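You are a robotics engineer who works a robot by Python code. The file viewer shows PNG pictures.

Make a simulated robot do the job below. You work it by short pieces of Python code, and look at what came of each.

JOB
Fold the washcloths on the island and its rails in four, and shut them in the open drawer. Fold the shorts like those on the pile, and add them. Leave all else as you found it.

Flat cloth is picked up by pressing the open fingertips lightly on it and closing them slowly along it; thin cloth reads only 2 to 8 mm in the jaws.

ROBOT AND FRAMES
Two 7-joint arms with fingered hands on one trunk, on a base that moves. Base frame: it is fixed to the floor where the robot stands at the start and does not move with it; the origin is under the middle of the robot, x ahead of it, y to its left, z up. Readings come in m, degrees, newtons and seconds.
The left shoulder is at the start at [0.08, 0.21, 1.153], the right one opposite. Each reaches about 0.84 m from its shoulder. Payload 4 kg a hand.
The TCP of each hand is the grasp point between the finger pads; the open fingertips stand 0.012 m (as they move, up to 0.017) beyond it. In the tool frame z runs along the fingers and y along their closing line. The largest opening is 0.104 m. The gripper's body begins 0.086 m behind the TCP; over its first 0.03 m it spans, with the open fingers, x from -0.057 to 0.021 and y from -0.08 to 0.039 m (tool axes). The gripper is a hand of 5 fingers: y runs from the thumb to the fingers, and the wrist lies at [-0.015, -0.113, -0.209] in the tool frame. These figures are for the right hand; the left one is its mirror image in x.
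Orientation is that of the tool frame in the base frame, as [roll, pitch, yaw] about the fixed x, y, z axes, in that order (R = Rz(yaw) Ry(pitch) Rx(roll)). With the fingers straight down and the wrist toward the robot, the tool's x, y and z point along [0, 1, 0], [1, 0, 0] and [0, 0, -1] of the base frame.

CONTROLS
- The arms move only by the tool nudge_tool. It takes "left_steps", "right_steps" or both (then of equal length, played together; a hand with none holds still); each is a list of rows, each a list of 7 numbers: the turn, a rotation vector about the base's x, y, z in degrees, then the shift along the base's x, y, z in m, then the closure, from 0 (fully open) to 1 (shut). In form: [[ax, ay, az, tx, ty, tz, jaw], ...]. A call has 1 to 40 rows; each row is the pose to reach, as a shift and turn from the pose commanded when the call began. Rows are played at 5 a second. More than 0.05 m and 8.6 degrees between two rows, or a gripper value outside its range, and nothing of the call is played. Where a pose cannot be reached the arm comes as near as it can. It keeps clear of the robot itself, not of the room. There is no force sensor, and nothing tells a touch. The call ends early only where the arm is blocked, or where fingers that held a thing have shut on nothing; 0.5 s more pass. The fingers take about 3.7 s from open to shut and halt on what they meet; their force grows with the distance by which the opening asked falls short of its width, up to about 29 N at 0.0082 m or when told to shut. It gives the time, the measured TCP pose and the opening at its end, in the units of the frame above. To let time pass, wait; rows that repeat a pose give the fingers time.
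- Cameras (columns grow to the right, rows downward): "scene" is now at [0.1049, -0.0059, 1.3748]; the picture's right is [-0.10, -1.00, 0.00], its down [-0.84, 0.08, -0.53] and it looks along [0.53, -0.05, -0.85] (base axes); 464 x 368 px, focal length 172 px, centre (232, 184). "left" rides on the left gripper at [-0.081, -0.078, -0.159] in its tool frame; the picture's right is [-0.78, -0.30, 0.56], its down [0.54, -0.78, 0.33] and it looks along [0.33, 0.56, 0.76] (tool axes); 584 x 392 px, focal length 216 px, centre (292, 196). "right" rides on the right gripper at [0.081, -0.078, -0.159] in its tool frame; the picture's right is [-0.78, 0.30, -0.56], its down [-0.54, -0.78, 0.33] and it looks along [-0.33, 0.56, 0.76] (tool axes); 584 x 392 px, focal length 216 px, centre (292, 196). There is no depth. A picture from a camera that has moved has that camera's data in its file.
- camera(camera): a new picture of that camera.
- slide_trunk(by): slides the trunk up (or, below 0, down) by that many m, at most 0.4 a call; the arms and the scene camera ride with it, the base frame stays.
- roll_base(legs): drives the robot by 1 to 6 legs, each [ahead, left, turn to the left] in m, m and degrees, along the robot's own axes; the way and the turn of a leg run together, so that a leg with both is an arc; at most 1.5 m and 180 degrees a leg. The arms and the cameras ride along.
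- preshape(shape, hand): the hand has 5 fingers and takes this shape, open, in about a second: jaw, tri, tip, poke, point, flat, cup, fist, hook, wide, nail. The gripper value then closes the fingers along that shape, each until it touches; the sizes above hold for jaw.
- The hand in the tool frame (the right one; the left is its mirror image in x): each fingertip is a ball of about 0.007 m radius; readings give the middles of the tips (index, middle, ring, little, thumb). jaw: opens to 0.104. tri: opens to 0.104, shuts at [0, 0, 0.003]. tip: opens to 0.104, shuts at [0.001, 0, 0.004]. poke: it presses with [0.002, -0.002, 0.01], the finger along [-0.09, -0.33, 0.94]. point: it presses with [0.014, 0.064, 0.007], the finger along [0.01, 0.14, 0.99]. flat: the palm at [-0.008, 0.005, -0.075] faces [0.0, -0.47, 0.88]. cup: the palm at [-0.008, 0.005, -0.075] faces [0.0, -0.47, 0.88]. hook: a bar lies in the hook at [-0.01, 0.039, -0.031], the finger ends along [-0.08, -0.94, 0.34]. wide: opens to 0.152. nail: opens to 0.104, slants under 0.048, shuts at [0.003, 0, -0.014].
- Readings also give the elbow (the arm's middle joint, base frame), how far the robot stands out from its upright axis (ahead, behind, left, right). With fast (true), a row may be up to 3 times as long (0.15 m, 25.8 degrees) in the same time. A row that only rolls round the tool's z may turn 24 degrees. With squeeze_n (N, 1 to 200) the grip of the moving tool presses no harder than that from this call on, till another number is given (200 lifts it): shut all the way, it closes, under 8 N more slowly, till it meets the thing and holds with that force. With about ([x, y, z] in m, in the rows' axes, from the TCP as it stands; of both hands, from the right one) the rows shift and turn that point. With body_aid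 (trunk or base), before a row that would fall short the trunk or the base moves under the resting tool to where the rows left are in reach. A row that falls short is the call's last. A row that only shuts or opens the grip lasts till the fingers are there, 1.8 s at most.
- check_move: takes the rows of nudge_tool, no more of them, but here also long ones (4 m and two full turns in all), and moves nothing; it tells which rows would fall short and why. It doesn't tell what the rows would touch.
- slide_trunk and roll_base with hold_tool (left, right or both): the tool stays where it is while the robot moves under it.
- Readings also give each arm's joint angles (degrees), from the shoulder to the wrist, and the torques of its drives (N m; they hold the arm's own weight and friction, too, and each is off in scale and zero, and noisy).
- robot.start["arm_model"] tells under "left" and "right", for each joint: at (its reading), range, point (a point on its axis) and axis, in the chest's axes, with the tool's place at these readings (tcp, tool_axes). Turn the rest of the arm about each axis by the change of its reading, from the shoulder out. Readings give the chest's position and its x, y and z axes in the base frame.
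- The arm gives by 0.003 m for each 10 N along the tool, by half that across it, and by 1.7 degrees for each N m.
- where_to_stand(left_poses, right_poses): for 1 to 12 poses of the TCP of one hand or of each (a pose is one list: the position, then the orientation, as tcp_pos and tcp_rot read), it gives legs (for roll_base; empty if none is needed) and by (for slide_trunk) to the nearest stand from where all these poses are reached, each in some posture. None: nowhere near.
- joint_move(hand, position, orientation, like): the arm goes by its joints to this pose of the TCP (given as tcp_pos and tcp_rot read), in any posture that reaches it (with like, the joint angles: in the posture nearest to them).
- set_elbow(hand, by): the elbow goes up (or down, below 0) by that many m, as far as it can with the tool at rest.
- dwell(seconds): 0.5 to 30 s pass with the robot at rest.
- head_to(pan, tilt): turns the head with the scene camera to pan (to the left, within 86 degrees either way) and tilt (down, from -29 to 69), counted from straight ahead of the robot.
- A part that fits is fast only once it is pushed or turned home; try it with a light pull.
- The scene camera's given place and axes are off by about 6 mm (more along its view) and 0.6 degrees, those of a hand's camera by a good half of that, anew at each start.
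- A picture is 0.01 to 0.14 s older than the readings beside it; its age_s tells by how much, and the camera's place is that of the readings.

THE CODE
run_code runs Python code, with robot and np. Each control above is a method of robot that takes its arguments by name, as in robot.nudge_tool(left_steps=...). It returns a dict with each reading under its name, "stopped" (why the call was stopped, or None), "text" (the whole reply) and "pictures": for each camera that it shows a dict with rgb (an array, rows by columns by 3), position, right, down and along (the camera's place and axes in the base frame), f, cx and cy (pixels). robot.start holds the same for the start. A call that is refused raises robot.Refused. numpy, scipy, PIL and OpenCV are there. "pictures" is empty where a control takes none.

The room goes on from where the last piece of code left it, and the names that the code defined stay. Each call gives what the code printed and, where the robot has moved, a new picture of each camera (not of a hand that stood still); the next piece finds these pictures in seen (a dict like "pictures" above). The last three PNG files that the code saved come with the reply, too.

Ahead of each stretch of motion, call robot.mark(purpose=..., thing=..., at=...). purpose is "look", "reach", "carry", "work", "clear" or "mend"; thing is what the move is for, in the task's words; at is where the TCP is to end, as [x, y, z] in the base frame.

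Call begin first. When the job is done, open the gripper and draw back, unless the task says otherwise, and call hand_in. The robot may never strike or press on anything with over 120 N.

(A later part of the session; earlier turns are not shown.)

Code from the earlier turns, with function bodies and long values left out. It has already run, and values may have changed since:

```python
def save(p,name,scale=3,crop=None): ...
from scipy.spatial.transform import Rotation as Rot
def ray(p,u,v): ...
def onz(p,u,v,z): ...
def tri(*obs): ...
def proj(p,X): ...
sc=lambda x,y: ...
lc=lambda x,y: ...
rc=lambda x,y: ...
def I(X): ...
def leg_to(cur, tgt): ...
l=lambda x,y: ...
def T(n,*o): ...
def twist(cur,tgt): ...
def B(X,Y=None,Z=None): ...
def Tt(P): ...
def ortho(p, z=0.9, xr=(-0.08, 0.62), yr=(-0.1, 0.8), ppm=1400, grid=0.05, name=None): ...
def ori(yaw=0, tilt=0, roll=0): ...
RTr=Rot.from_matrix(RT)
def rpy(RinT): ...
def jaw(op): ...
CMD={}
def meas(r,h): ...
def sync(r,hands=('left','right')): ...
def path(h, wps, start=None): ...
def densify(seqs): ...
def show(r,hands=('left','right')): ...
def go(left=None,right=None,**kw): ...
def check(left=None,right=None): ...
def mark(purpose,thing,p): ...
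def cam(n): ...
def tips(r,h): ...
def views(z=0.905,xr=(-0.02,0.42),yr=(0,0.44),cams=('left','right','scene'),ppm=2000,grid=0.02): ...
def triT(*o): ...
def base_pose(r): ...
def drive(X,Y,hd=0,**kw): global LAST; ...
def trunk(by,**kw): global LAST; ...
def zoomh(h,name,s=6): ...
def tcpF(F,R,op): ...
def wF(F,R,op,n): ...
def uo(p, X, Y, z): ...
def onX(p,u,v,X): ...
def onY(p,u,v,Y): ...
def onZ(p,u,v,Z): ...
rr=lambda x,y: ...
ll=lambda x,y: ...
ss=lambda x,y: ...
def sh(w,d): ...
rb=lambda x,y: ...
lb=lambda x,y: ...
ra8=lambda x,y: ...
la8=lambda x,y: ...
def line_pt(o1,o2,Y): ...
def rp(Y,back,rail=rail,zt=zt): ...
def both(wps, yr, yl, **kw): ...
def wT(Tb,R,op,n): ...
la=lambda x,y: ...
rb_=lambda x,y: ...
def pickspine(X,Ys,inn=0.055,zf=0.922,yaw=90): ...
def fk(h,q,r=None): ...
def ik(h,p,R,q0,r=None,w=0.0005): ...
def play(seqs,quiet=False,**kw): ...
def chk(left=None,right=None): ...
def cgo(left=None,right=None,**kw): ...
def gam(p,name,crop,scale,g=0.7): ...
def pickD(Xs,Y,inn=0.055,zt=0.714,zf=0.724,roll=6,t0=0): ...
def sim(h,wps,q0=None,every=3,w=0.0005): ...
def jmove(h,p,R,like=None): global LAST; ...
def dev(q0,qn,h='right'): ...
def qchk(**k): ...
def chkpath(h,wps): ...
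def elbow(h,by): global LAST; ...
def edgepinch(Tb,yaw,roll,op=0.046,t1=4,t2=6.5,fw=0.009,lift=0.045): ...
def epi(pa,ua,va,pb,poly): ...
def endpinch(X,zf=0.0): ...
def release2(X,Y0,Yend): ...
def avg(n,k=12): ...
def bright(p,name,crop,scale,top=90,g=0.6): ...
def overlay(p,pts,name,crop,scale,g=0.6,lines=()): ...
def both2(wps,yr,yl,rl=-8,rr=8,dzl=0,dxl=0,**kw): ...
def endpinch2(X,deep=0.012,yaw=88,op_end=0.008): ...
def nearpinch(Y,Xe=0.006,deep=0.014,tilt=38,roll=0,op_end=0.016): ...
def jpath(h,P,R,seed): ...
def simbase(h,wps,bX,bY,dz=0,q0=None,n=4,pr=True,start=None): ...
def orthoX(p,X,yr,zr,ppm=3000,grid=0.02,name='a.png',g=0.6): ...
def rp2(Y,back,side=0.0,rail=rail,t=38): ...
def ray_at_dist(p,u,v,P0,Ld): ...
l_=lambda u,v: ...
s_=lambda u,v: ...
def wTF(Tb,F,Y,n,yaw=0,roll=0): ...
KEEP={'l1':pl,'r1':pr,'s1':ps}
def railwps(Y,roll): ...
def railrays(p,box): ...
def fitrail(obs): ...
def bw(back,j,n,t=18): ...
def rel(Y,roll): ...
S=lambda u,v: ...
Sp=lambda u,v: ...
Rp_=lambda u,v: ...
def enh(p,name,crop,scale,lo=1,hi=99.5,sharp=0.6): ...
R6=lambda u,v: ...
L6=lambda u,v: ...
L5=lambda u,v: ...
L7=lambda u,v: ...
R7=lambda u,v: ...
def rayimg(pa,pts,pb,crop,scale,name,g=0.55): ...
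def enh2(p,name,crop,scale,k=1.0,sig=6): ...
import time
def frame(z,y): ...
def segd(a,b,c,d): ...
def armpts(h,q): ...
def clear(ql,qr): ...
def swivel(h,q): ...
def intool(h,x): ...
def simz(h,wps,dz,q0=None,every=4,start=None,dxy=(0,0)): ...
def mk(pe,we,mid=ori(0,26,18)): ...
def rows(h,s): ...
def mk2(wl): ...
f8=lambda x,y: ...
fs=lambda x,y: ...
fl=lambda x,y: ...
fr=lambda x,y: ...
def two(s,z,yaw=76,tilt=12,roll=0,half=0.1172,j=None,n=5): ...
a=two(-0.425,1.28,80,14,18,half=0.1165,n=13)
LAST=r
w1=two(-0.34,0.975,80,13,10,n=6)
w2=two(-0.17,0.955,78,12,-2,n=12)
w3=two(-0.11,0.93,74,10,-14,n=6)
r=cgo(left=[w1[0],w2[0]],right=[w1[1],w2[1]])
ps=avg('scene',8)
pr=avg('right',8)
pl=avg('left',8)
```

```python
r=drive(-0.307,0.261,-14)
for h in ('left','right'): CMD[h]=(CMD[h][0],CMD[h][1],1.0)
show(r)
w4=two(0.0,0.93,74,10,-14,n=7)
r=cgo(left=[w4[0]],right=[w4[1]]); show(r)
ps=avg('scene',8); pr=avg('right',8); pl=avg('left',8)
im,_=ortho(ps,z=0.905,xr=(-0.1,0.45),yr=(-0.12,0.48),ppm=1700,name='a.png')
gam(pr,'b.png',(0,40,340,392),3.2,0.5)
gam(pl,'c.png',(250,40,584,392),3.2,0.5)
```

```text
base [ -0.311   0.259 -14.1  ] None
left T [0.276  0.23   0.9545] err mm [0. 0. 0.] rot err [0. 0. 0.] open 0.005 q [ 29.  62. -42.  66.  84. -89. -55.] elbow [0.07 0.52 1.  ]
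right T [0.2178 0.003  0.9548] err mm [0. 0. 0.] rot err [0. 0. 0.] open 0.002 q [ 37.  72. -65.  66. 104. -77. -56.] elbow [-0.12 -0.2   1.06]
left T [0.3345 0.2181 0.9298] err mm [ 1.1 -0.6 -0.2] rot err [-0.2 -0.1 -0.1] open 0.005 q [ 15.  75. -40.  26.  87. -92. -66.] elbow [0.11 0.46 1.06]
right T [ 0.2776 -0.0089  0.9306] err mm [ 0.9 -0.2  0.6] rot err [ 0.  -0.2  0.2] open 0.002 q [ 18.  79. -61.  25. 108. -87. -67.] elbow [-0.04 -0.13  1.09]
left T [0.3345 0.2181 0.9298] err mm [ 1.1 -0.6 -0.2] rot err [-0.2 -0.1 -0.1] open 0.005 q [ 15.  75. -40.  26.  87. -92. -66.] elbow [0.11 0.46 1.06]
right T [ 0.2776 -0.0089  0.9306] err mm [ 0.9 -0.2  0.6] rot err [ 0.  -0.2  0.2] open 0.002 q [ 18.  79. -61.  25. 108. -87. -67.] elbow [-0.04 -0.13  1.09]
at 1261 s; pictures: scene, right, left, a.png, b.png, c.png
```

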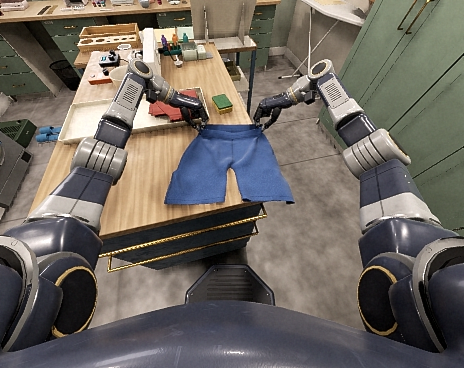

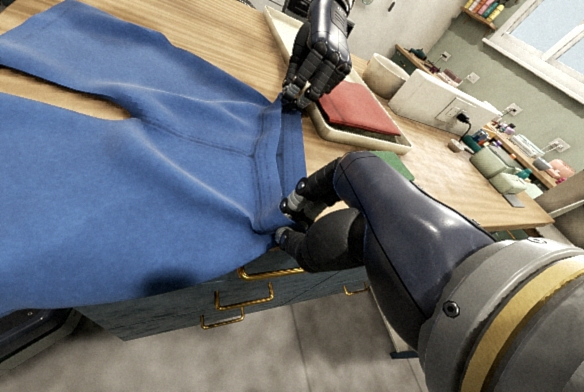

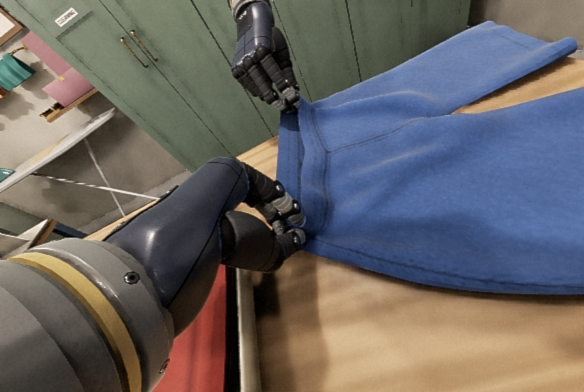

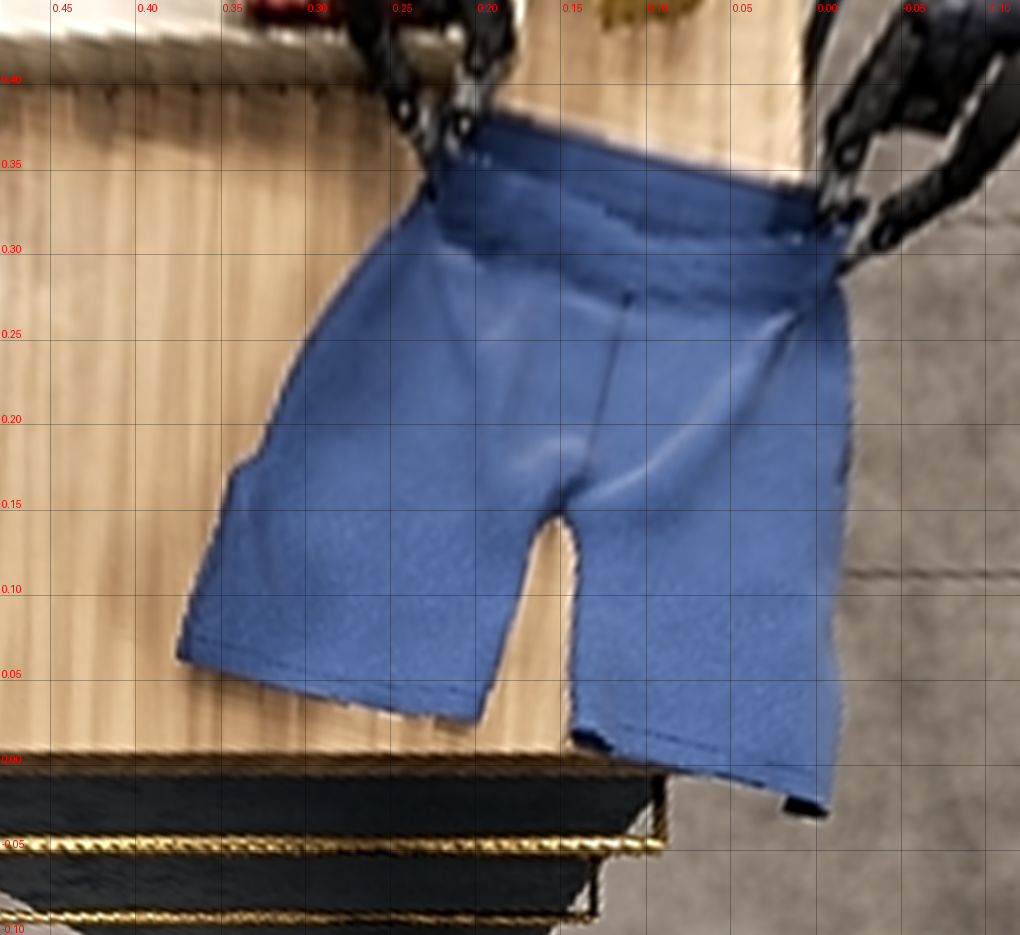

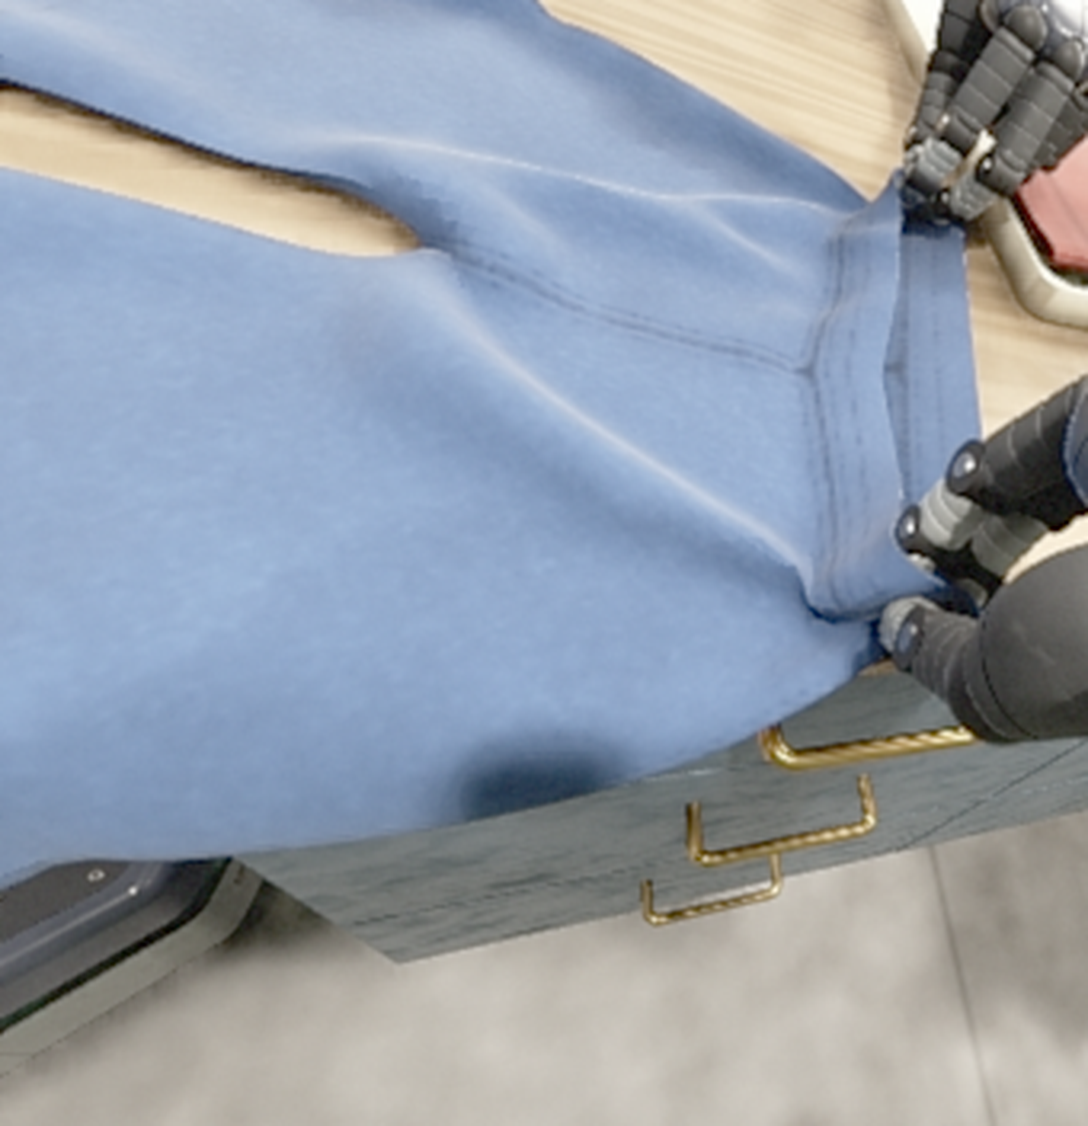

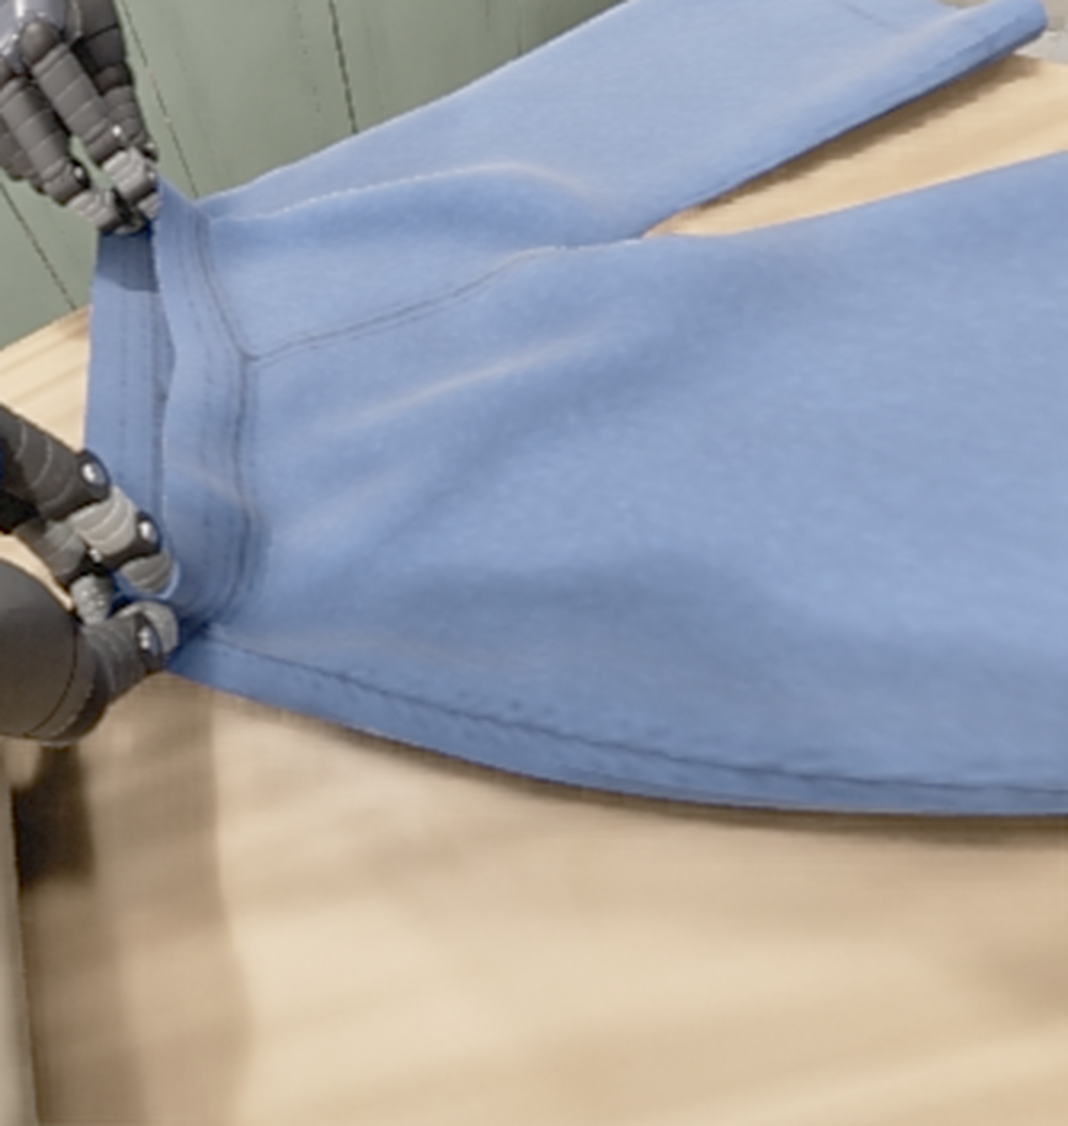

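```python
mark('clear','shorts',(0.05,0.02,1.06))
o1=two(0.004,0.926,74,10,-14,half=0.1185,j=jaw(0.018),n=3)
o2=two(0.016,0.945,74,10,-10,half=0.1185,j=jaw(0.022),n=3)
o3=two(0.010,0.99,70,12,0,half=0.122,j=jaw(0.04),n=3)
o4=two(-0.17,1.06,8,36,-6,half=0.14,j=jaw(0.07),n=10)
L=[o[0] for o in (o1,o2,o3,o4)]; R=[o[1] for o in (o1,o2,o3,o4)]
sim('left',L,every=5); sim('right',R,every=5)
r=cgo(left=L,right=R); show(r)
ps=avg('scene',12); pr=avg('right',8); pl=avg('left',8)
im,_=ortho(ps,z=0.908,xr=(-0.1,0.45),yr=(-0.12,0.48),ppm=1700,name='a.png')
im,_=ortho(pr,z=0.908,xr=(-0.1,0.45),yr=(-0.12,0.48),ppm=1700,name='b.png')
im,_=ortho(pl,z=0.908,xr=(-0.1,0.45),yr=(-0.12,0.48),ppm=1700,name='c.png')
```

```text
[0.35 0.22 0.94] [ 14.  77. -40.  22.  87. -90. -68.] 0.0 elb [0.11 0.45 1.07] wr [0.4  0.37 1.12]
[0.34 0.22 1.  ] [ 27.  68. -40.  61.  80. -81. -46.] 0.0 elb [0.09 0.51 1.03] wr [0.32 0.39 1.17]
[0.23 0.26 1.05] [ 43.  46. -40. 114.  53. -78.  -4.] 0.0 elb [-0.    0.55  0.93] wr [0.11 0.42 1.18]
[0.17 0.28 1.06] [ 41.  30. -45. 139.  17. -83.  20.] 0.0 elb [-0.06  0.52  0.89] wr [-0.01  0.4   1.16]
[ 0.29 -0.01  0.94] [ 16.  81. -61.  22. 108. -86. -69.] 0.0 elb [-0.03 -0.13  1.1 ] wr [ 0.26 -0.17  1.12]
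[ 0.28 -0.02  1.  ] [ 34.  77. -62.  61. 100. -69. -46.] 0.0 elb [-0.1  -0.19  1.08] wr [ 0.18 -0.15  1.17]
[0.17 0.   1.05] [ 60.  65. -66. 114.  63. -57.  10.] 0.0 elb [-0.22 -0.23  1.02] wr [-0.01 -0.08  1.18]
[0.11 0.01 1.06] [ 60.  51. -70. 139.  22. -75.  43.] 0.0 elb [-0.23 -0.19  0.96] wr [-0.11 -0.    1.16]
STOPPED stopped in row 16 (left hand): the arm was blocked; the commanded pose is now the measured one
left T [0.2588 0.2521 1.0381] err mm [ 84.9 -29.9 -21.9] rot err [ 12.4   4.9 -29.9] open 0.059 q [ 42.  52. -43. 104.  62. -74. -11.] elbow [0.02 0.56 0.96]
right T [ 0.1944 -0.0044  1.0367] err mm [ 88.3 -14.7 -23.3] rot err [-8.5 10.4 30.2] open 0.0602 q [ 57.  74. -70. 103.  78. -51.  -2.] elbow [-0.21 -0.24  1.06]
Traceback (most recent call last):
  File "code100", line 24, in cgo
    return go(left=left,right=right,**kw)
  File "code15", line 62, in go
    return play({h:path(h,w) for h,w in (('left',left),('right',right)) if w},**kw)
  File "code100", line 4, in play
    r=_play0(seqs,quiet,**kw)
  File "code15", line 58, in play
    print('STOPPED',r['stopped']); show(r,seqs.keys()); sync(r,seqs.keys()); raise RuntimeError('stopped')
                                                                             ^^^^^^^^^^^^^^^^^^^^^^^^^^^^^
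RuntimeError: stopped
at 1264 s; pictures: scene, right, left
```

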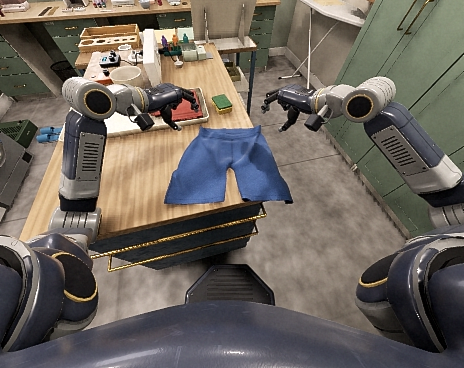

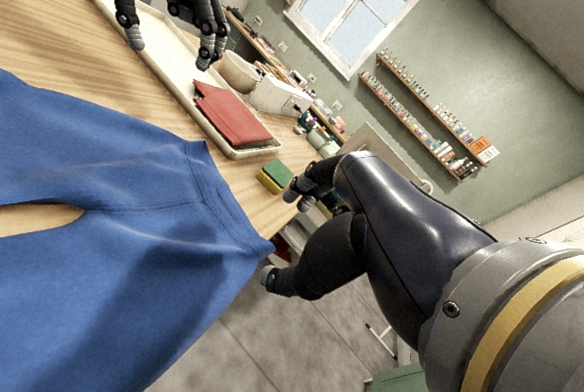

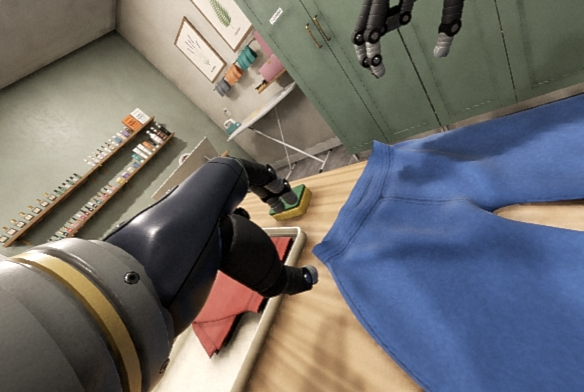

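```python
print(LAST['text'][:400]); print(LAST['left_joint torques'])
mark('mend','left elbow clear of the island',(0.26,0.25,1.17))
r=trunk(0.13); show(r)
ps=avg('scene',12); pr=avg('right',8); pl=avg('left',8)
KEEP['s21'],KEEP['l21'],KEEP['r21']=ps,pl,pr
im,_=ortho(ps,z=0.908,xr=(-0.1,0.45),yr=(-0.12,0.48),ppm=1700,name='a.png')
im,_=ortho(pr,z=0.908,xr=(-0.1,0.45),yr=(-0.12,0.48),ppm=1700,name='b.png')
im,_=ortho(pl,z=0.908,xr=(-0.1,0.45),yr=(-0.12,0.48),ppm=1700,name='c.png')
```

```text
time: 1264.4
left_tcp_pos: [0.9905, 0.1612, 1.0381]
left_tcp_rot: [155.5, -1.4, -41.7]
left_opening: 0.059
left_shape: tri
left_fingertips: [[-0.0092, 0.037, 0.0039], [0.0075, 0.0366, 0.0041], [0.0249, -0.0076, -0.0552], [0.036, -0.0082, -0.0621], [0.0005, -0.0381, 0.0025]]
left_joint angles: [42.3, 52.4, -43.2, 103.6, 61.7, -74.2, -11.0]
left_joint torques: [-0.47, 9.18, 2.85, 2.34, 0.29, 1.02, 0
[-0.47, 9.18, 2.85, 2.34, 0.29, 1.02, 0.0]
chest z 1.2853 None
left T [0.261  0.2521 1.167 ] err mm [0. 0. 0.] rot err [0. 0. 0.] open 0.059 q [ 42.  53. -43. 104.  62. -74. -11.] elbow [0.02 0.56 1.09]
right T [ 0.1958 -0.0036  1.1661] err mm [0. 0. 0.] rot err [0. 0. 0.] open 0.0605 q [ 57.  74. -70. 103.  78. -51.  -2.] elbow [-0.21 -0.24  1.19]
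at 1267 s; pictures: scene, right, left, a.png, b.png, c.png
```

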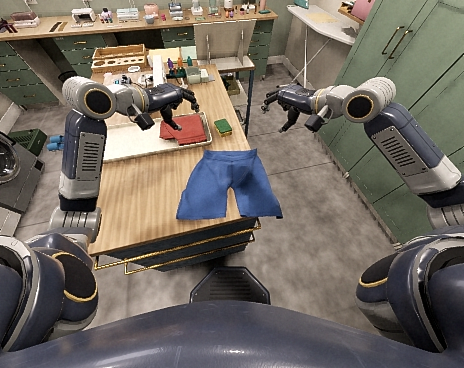

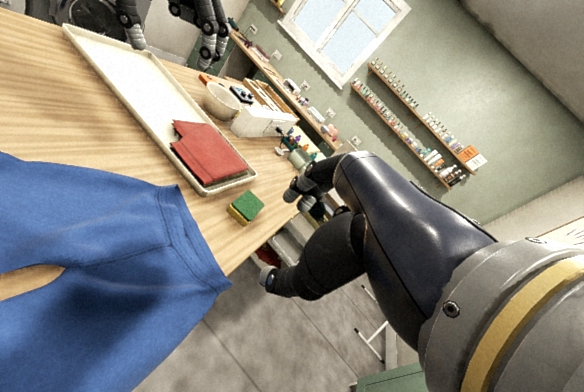

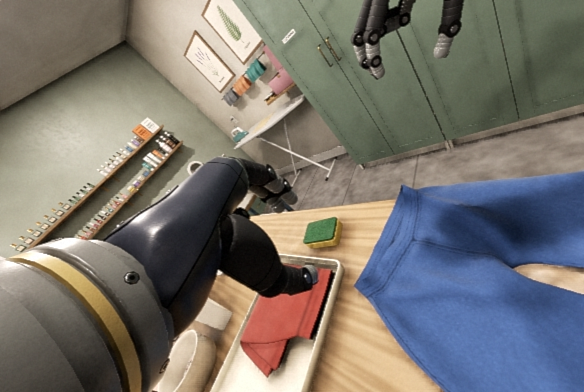

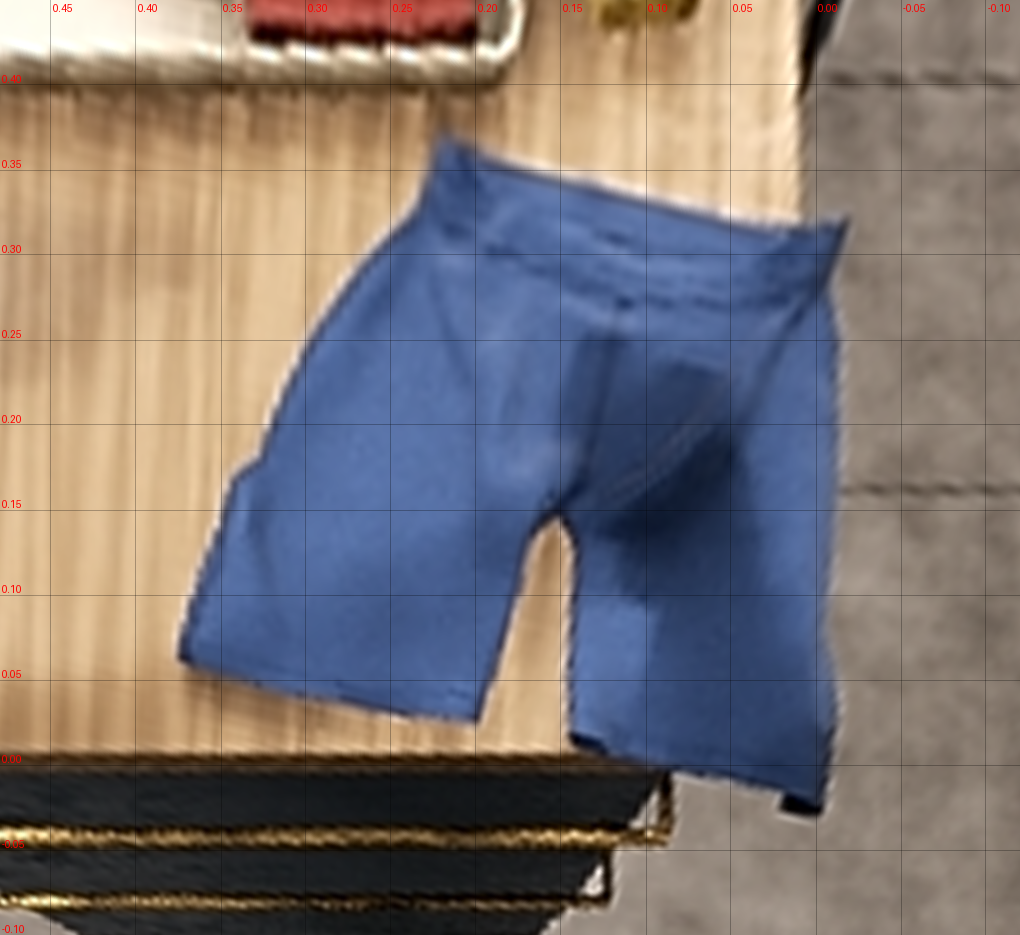

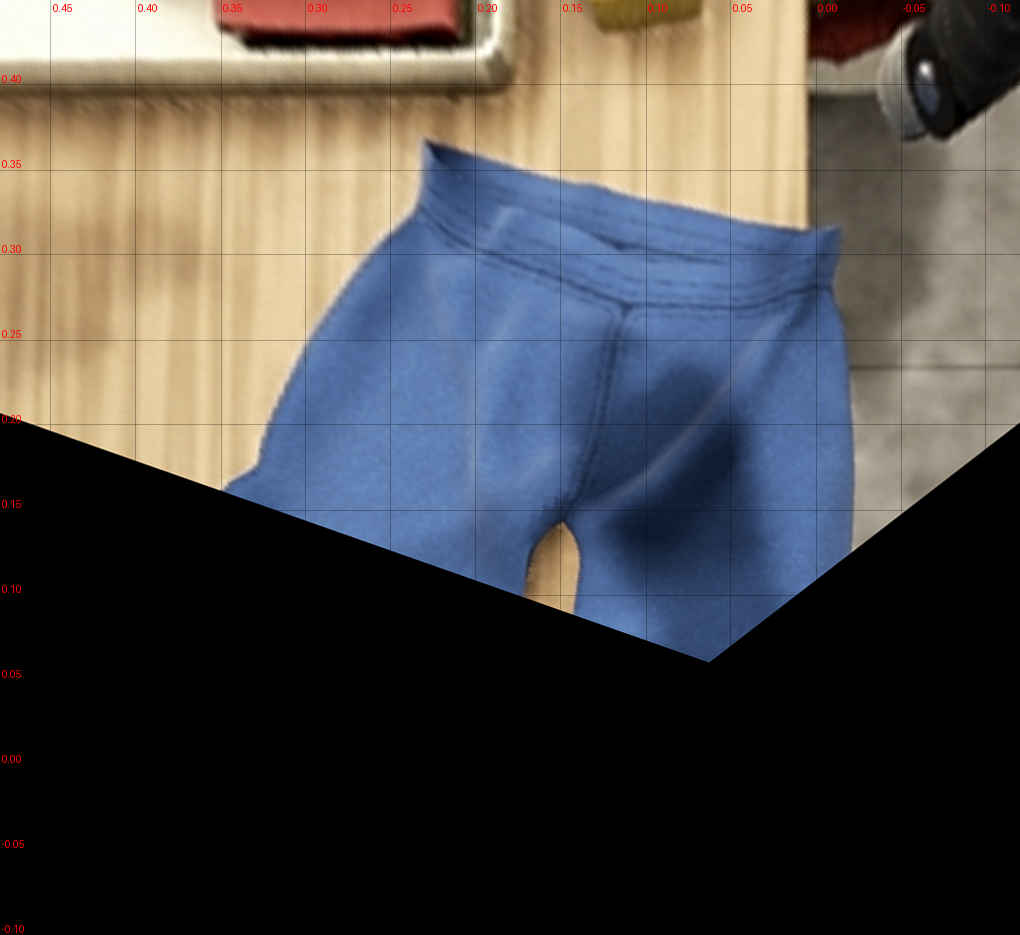

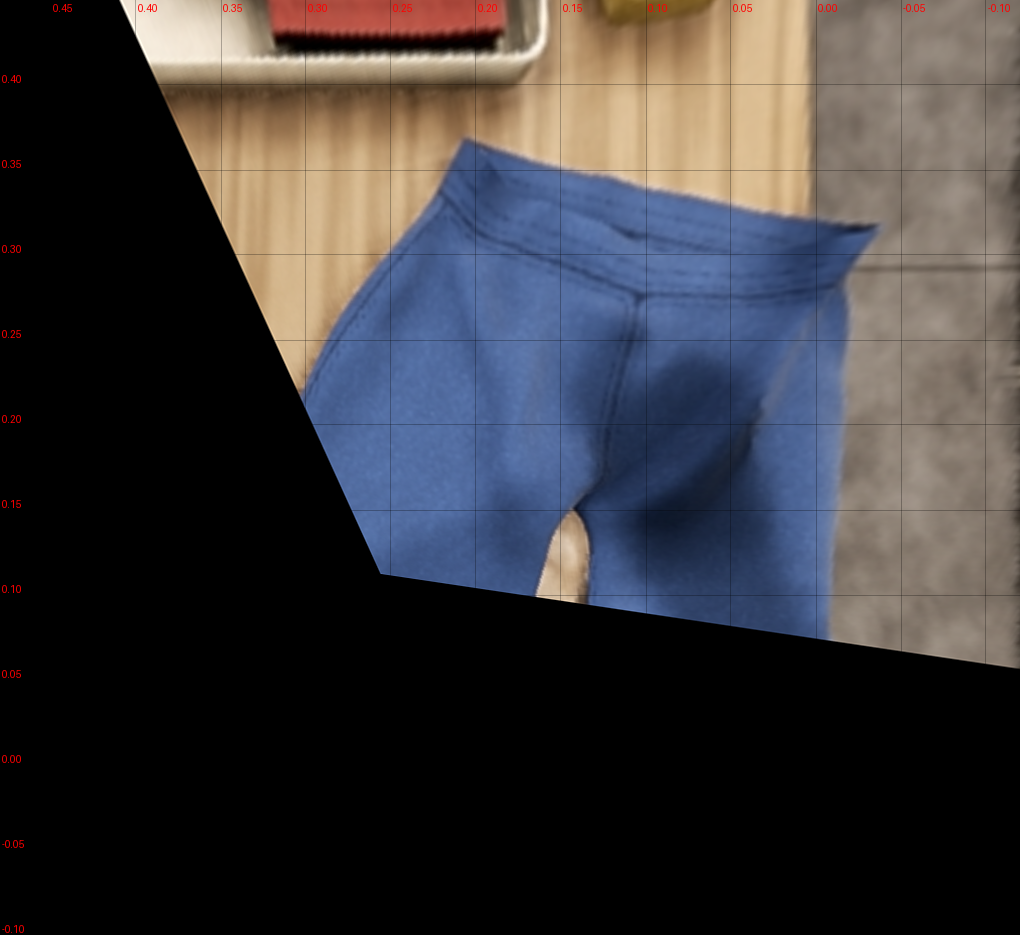

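```python
def fake(bX,bY,hd,cz):
    rr=dict(LAST); bp=base_pose(LAST); c=Tt(LAST['chest position'])
    loc=Rot.from_euler('z',-bp[2],degrees=True).apply(c-[bp[0],bp[1],0])
    cn=Rot.from_euler('z',hd,degrees=True).apply(loc)+[bX,bY,0]; cn[2]=cz
    rr['chest position']=list(B(cn)); rr['chest axes']=Rot.from_euler('z',hd-bp[2],degrees=True).apply(np.array(LAST['chest axes'])).tolist()
    def mv(p,R):
        Rz_=Rot.from_euler('z',hd-bp[2],degrees=True); return Rz_.apply(np.array(p)-c)+cn,Rz_*R
    return rr,mv
def boxd(p):  # distance from the island slab
    d=np.maximum([0.0-p[0],0.0-p[1],0.78-p[2]],0)+np.maximum([0,p[1]-0.755,p[2]-0.9],0); return np.linalg.norm(d)
def simf(h,wps,rr=None,start=None,q0=None,every=4,pr=True):
    rr=rr or LAST; q=np.array(LAST[h+'_joint angles']) if q0 is None else np.array(q0,float)
    s=path(h,wps,start=start); worst=(9,None); emax=0; c=Tt(rr['chest position']); ax=RTr.inv().apply(np.array(rr['chest axes']))
    for i,(p_,R1,j) in enumerate(s):
        q,e_=ik(h,p_,R1,q,r=rr); pts=fk(h,q,rr)[2]; emax=max(emax,e_)
        d=min(boxd(pts[3]+(pts[5]-pts[3])*t) for t in (0,.25,.5,.75,1)); d=min(d,boxd((pts[1]+pts[3]*3)/4))
        if d<worst[0]: worst=(d,i)
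        if pr and (i%every==every-1 or i==len(s)-1): print(i,p_.round(2),q.round(0),round(e_,3),'elb(chest)',(ax@(pts[3]-c)).round(2),'clr',round(d,3))
    print(h,'min arm-to-island',round(worst[0],3),'row',worst[1],'ikerr',round(emax,3)); return q
Ma=np.array([0.325,0.105,0.912]); Mb=np.array([0.02,0.176,0.912]); ax_=(Ma-Mb)/np.linalg.norm(Ma-Mb); print(np.degrees(np.arctan2(ax_[1],ax_[0])))
def arc(p,th): return Ma+Rot.from_rotvec(-ax_*np.radians(th)).apply(np.array(p)-Ma)
for bY,cz in ((-0.37,1.285),):
    rr,mv=fake(0.09,bY,80,cz)
    for h,P,rl in (('left',(0.035,0.005,0.912),-6),('right',(0.28,0.005,0.915),6)):
        p0,R0_=mv(*CMD[h][:2]); P=np.array(P)
        W_=[(P+[0,-0.07,0.08],ori(86,38,rl),None,8),(P+[0,-0.03,-0.01],ori(86,38,rl),None,4),(P,ori(86,38,rl),None,3)]
        W_+=[(arc(P,t),ori(80,tl,rl),None,4) for t,tl in ((45,32),(90,20),(135,2),(171,-10))]
        simf(h,W_,rr,start=(p0,R0_,0.4))
```

```text
-13.10432614469703
3 [0.05 0.07 1.1 ] [ 48.  -7. -48. 141.  17. -71. -17.] 0.0 elb(chest) [ 0.03  0.18 -0.3 ] clr 0.296
7 [ 0.04 -0.06  0.99] [ -23.  -56.  -26.  130. -104.  -43.   98.] 0.0 elb(chest) [-0.16  0.32 -0.15] clr 0.335
11 [ 0.04 -0.02  0.9 ] [ -24.  -44.  -15.  112. -103.  -38.  110.] 0.0 elb(chest) [-0.12  0.3  -0.2 ] clr 0.257
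15 [0.04 0.02 0.93] [-22. -39. -10. 118. -82. -29.  88.] 0.0 elb(chest) [-0.11  0.29 -0.22] clr 0.234
19 [0.05 0.07 1.04] [-38. -14.  14. 135. -18. -58.  27.] 0.0 elb(chest) [ 0.    0.26 -0.29] clr 0.288
23 [0.08 0.19 1.07] [-27.  28.  19. 109.  -9. -83.   4.] 0.0 elb(chest) [ 0.19  0.15 -0.27] clr 0.192
27 [0.1  0.29 1.  ] [-19.  48.  19.  70. -10. -79.   2.] 0.0 elb(chest) [ 0.27  0.13 -0.21] clr 0.184
30 [0.11 0.32 0.94] [-15.  56.  19.  44. -12. -70.   4.] 0.0 elb(chest) [ 0.31  0.14 -0.18] clr 0.205
left min arm-to-island 0.177 row 25 ikerr 0.0
3 [0.3  0.04 1.1 ] [ 85.  46. -95. 135.  32. -51.  21.] 0.0 elb(chest) [ 0.08 -0.43 -0.21] clr 0.349
7 [ 0.28 -0.06  1.  ] [  45.   66. -147.  139.  -28. -103.  110.] 0.28 elb(chest) [ 0.27 -0.42 -0.11] clr 0.328
11 [ 0.28 -0.02  0.9 ] [  69.   56. -147.  121.  -37.  -67.  101.] 0.289 elb(chest) [ 0.16 -0.46 -0.15] clr 0.254
15 [0.28 0.01 0.93] [  72.   54. -147.  117.  -50.  -63.  107.] 0.062 elb(chest) [ 0.14 -0.45 -0.16] clr 0.239
19 [0.29 0.05 1.  ] [  65.   57. -125.  126.  -22.  -68.   90.] 0.0 elb(chest) [ 0.17 -0.45 -0.15] clr 0.272
23 [0.31 0.13 1.02] [  50.   70. -100.  112.   19.  -63.   77.] 0.0 elb(chest) [ 0.24 -0.44 -0.1 ] clr 0.287
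27 [0.32 0.2  0.97] [ 38.  74. -94.  84.  48. -57.  59.] 0.0 elb(chest) [ 0.29 -0.4  -0.08] clr 0.279
30 [0.33 0.21 0.93] [ 30.  72. -93.  67.  59. -57.  47.] 0.0 elb(chest) [ 0.31 -0.37 -0.09] clr 0.249
right min arm-to-island 0.237 row 14 ikerr 0.329
at 1267 s; pictures: none, as the robot has not moved
```

```python
cur=LAST['robot x, y, heading']; legs=[]
for X,Y,hd in [(-0.37,-0.12,2),(-0.24,-0.41,42),(0.075,-0.48,80)]:
    tg=list(B(X,Y,0)[:2])+[hd-76.5]; legs.append(twist(cur,tg)); cur=tg
print(np.round(legs,3),LAST['stands out'])
# clearance of the base centre from the island along the legs
c=np.array(LAST['robot x, y, heading'],float); dm=9
for lg in legs:
    for k in range(20):
        t=np.radians(c[2]+lg[2]/40); c[:2]+=np.array([[np.cos(t),-np.sin(t)],[np.sin(t),np.cos(t)]])@np.array(lg[:2])/20; c[2]+=lg[2]/20
        p=Tt([c[0],c[1],0]); dm=min(dm,np.hypot(max(-p[0],0),max(-p[1],0)))
print('min distance',dm)
mark('reach','shorts',(0.28,-0.03,0.9))
if dm>0.3:
    r=robot.roll_base(legs=legs); LAST=r; sync(r); print(base_pose(r).round(3),r['stopped']); show(r)
```

```text
[[-0.018 -0.384 16.1  ]
 [ 0.012 -0.324 40.   ]
 [ 0.093 -0.315 38.   ]] [0.6, 0.27, 0.45, 0.54]
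min distance 0.31682173048741724
[ 0.09  -0.466 81.7  ] None
left T [0.0407 0.0998 1.1676] err mm [0. 0. 0.] rot err [0. 0. 0.] open 0.059 q [ 43.  52. -43. 104.  62. -74. -11.] elbow [-0.25 -0.17  1.09]
right T [0.3021 0.061  1.1662] err mm [0. 0. 0.] rot err [0. 0. 0.] open 0.0605 q [ 57.  74. -70. 104.  78. -51.  -1.] elbow [ 0.58 -0.32  1.2 ]
at 1273 s; pictures: scene, right, left
```

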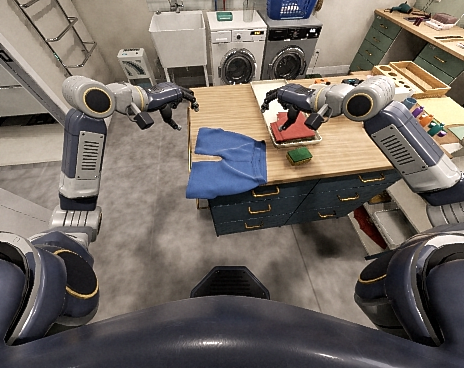

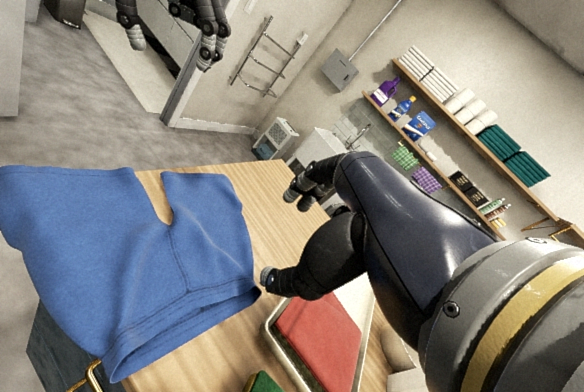

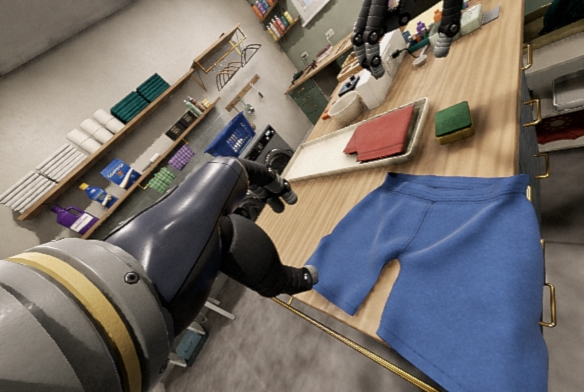

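```python
ps=avg('scene',10); pl=avg('left',8); pr_=avg('right',8)
ortho(ps,z=0.91,xr=(-0.1,0.68),yr=(-0.12,0.55),ppm=1300,name='o.png')
gam(pl,'l.png',(0,0,584,392),1.7,0.8); gam(pr_,'r.png',(0,0,584,392),1.7,0.8)
```

```text
at 1273 s; pictures: o.png, l.png, r.png
```

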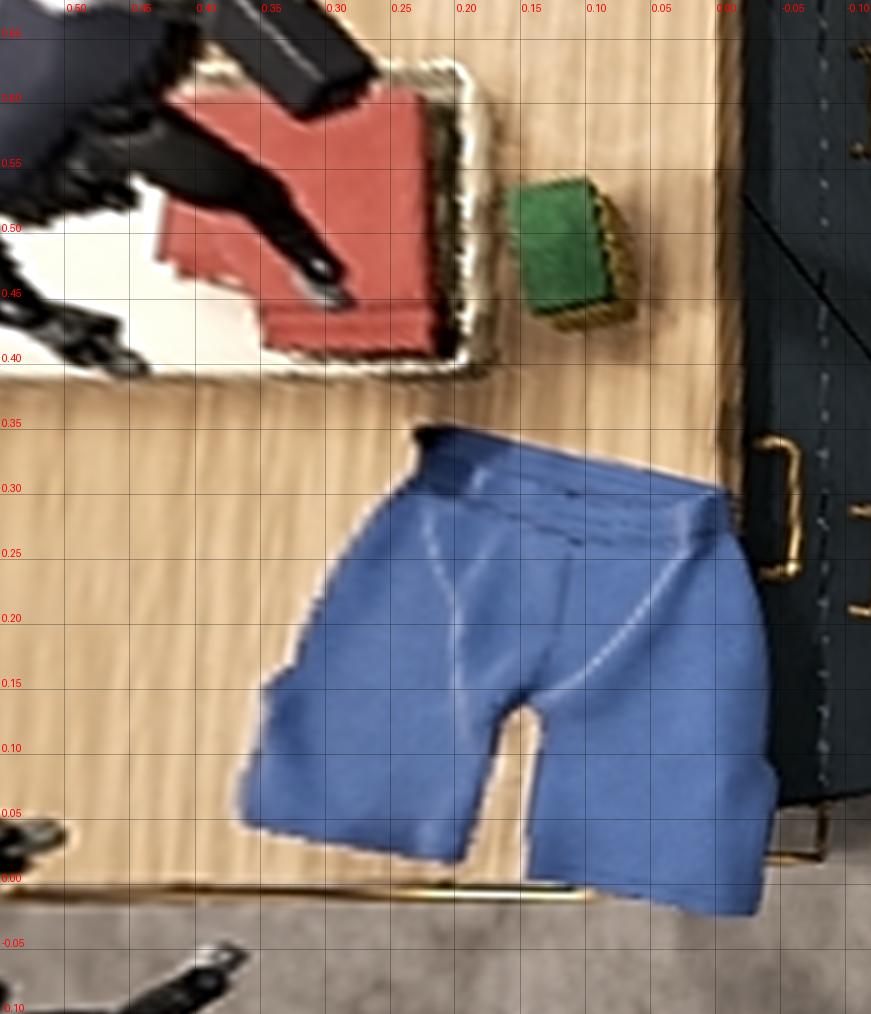

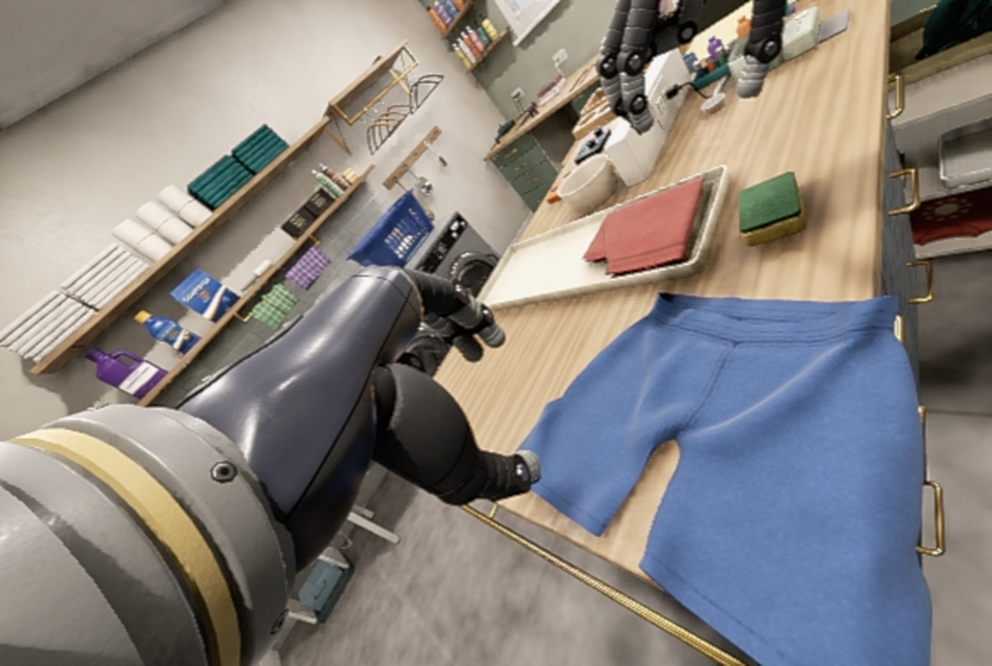

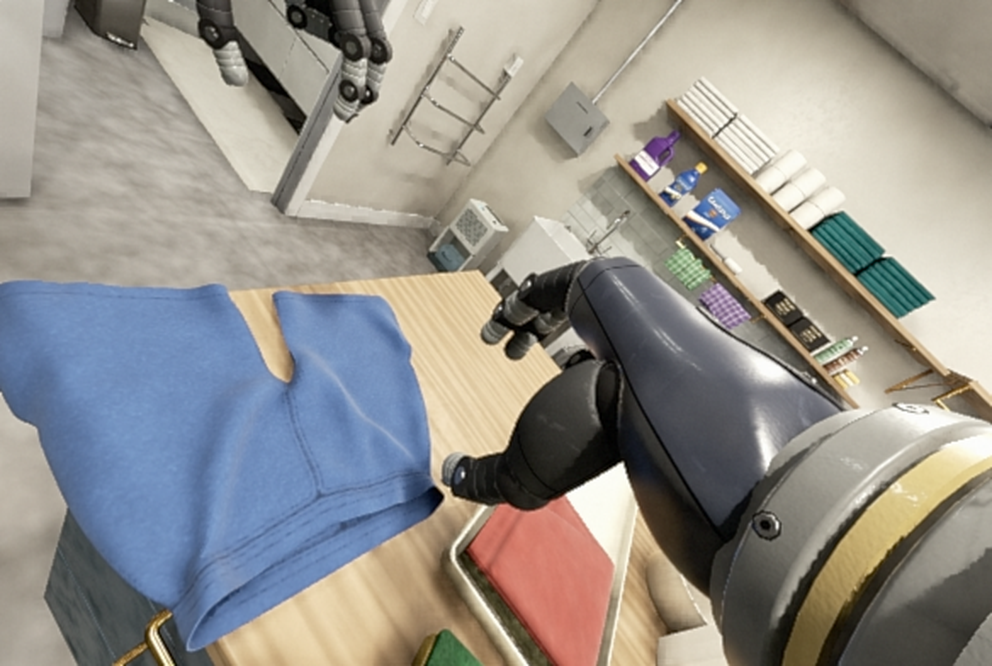

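```python
gam(ps,'s.png',(100,60,400,300),3.4,0.8)
gam(pl,'l.png',(380,140,584,392),4,0.8); gam(pr_,'r.png',(0,140,300,392),3.5,0.8)
```

```text
at 1273 s; pictures: s.png, l.png, r.png
```

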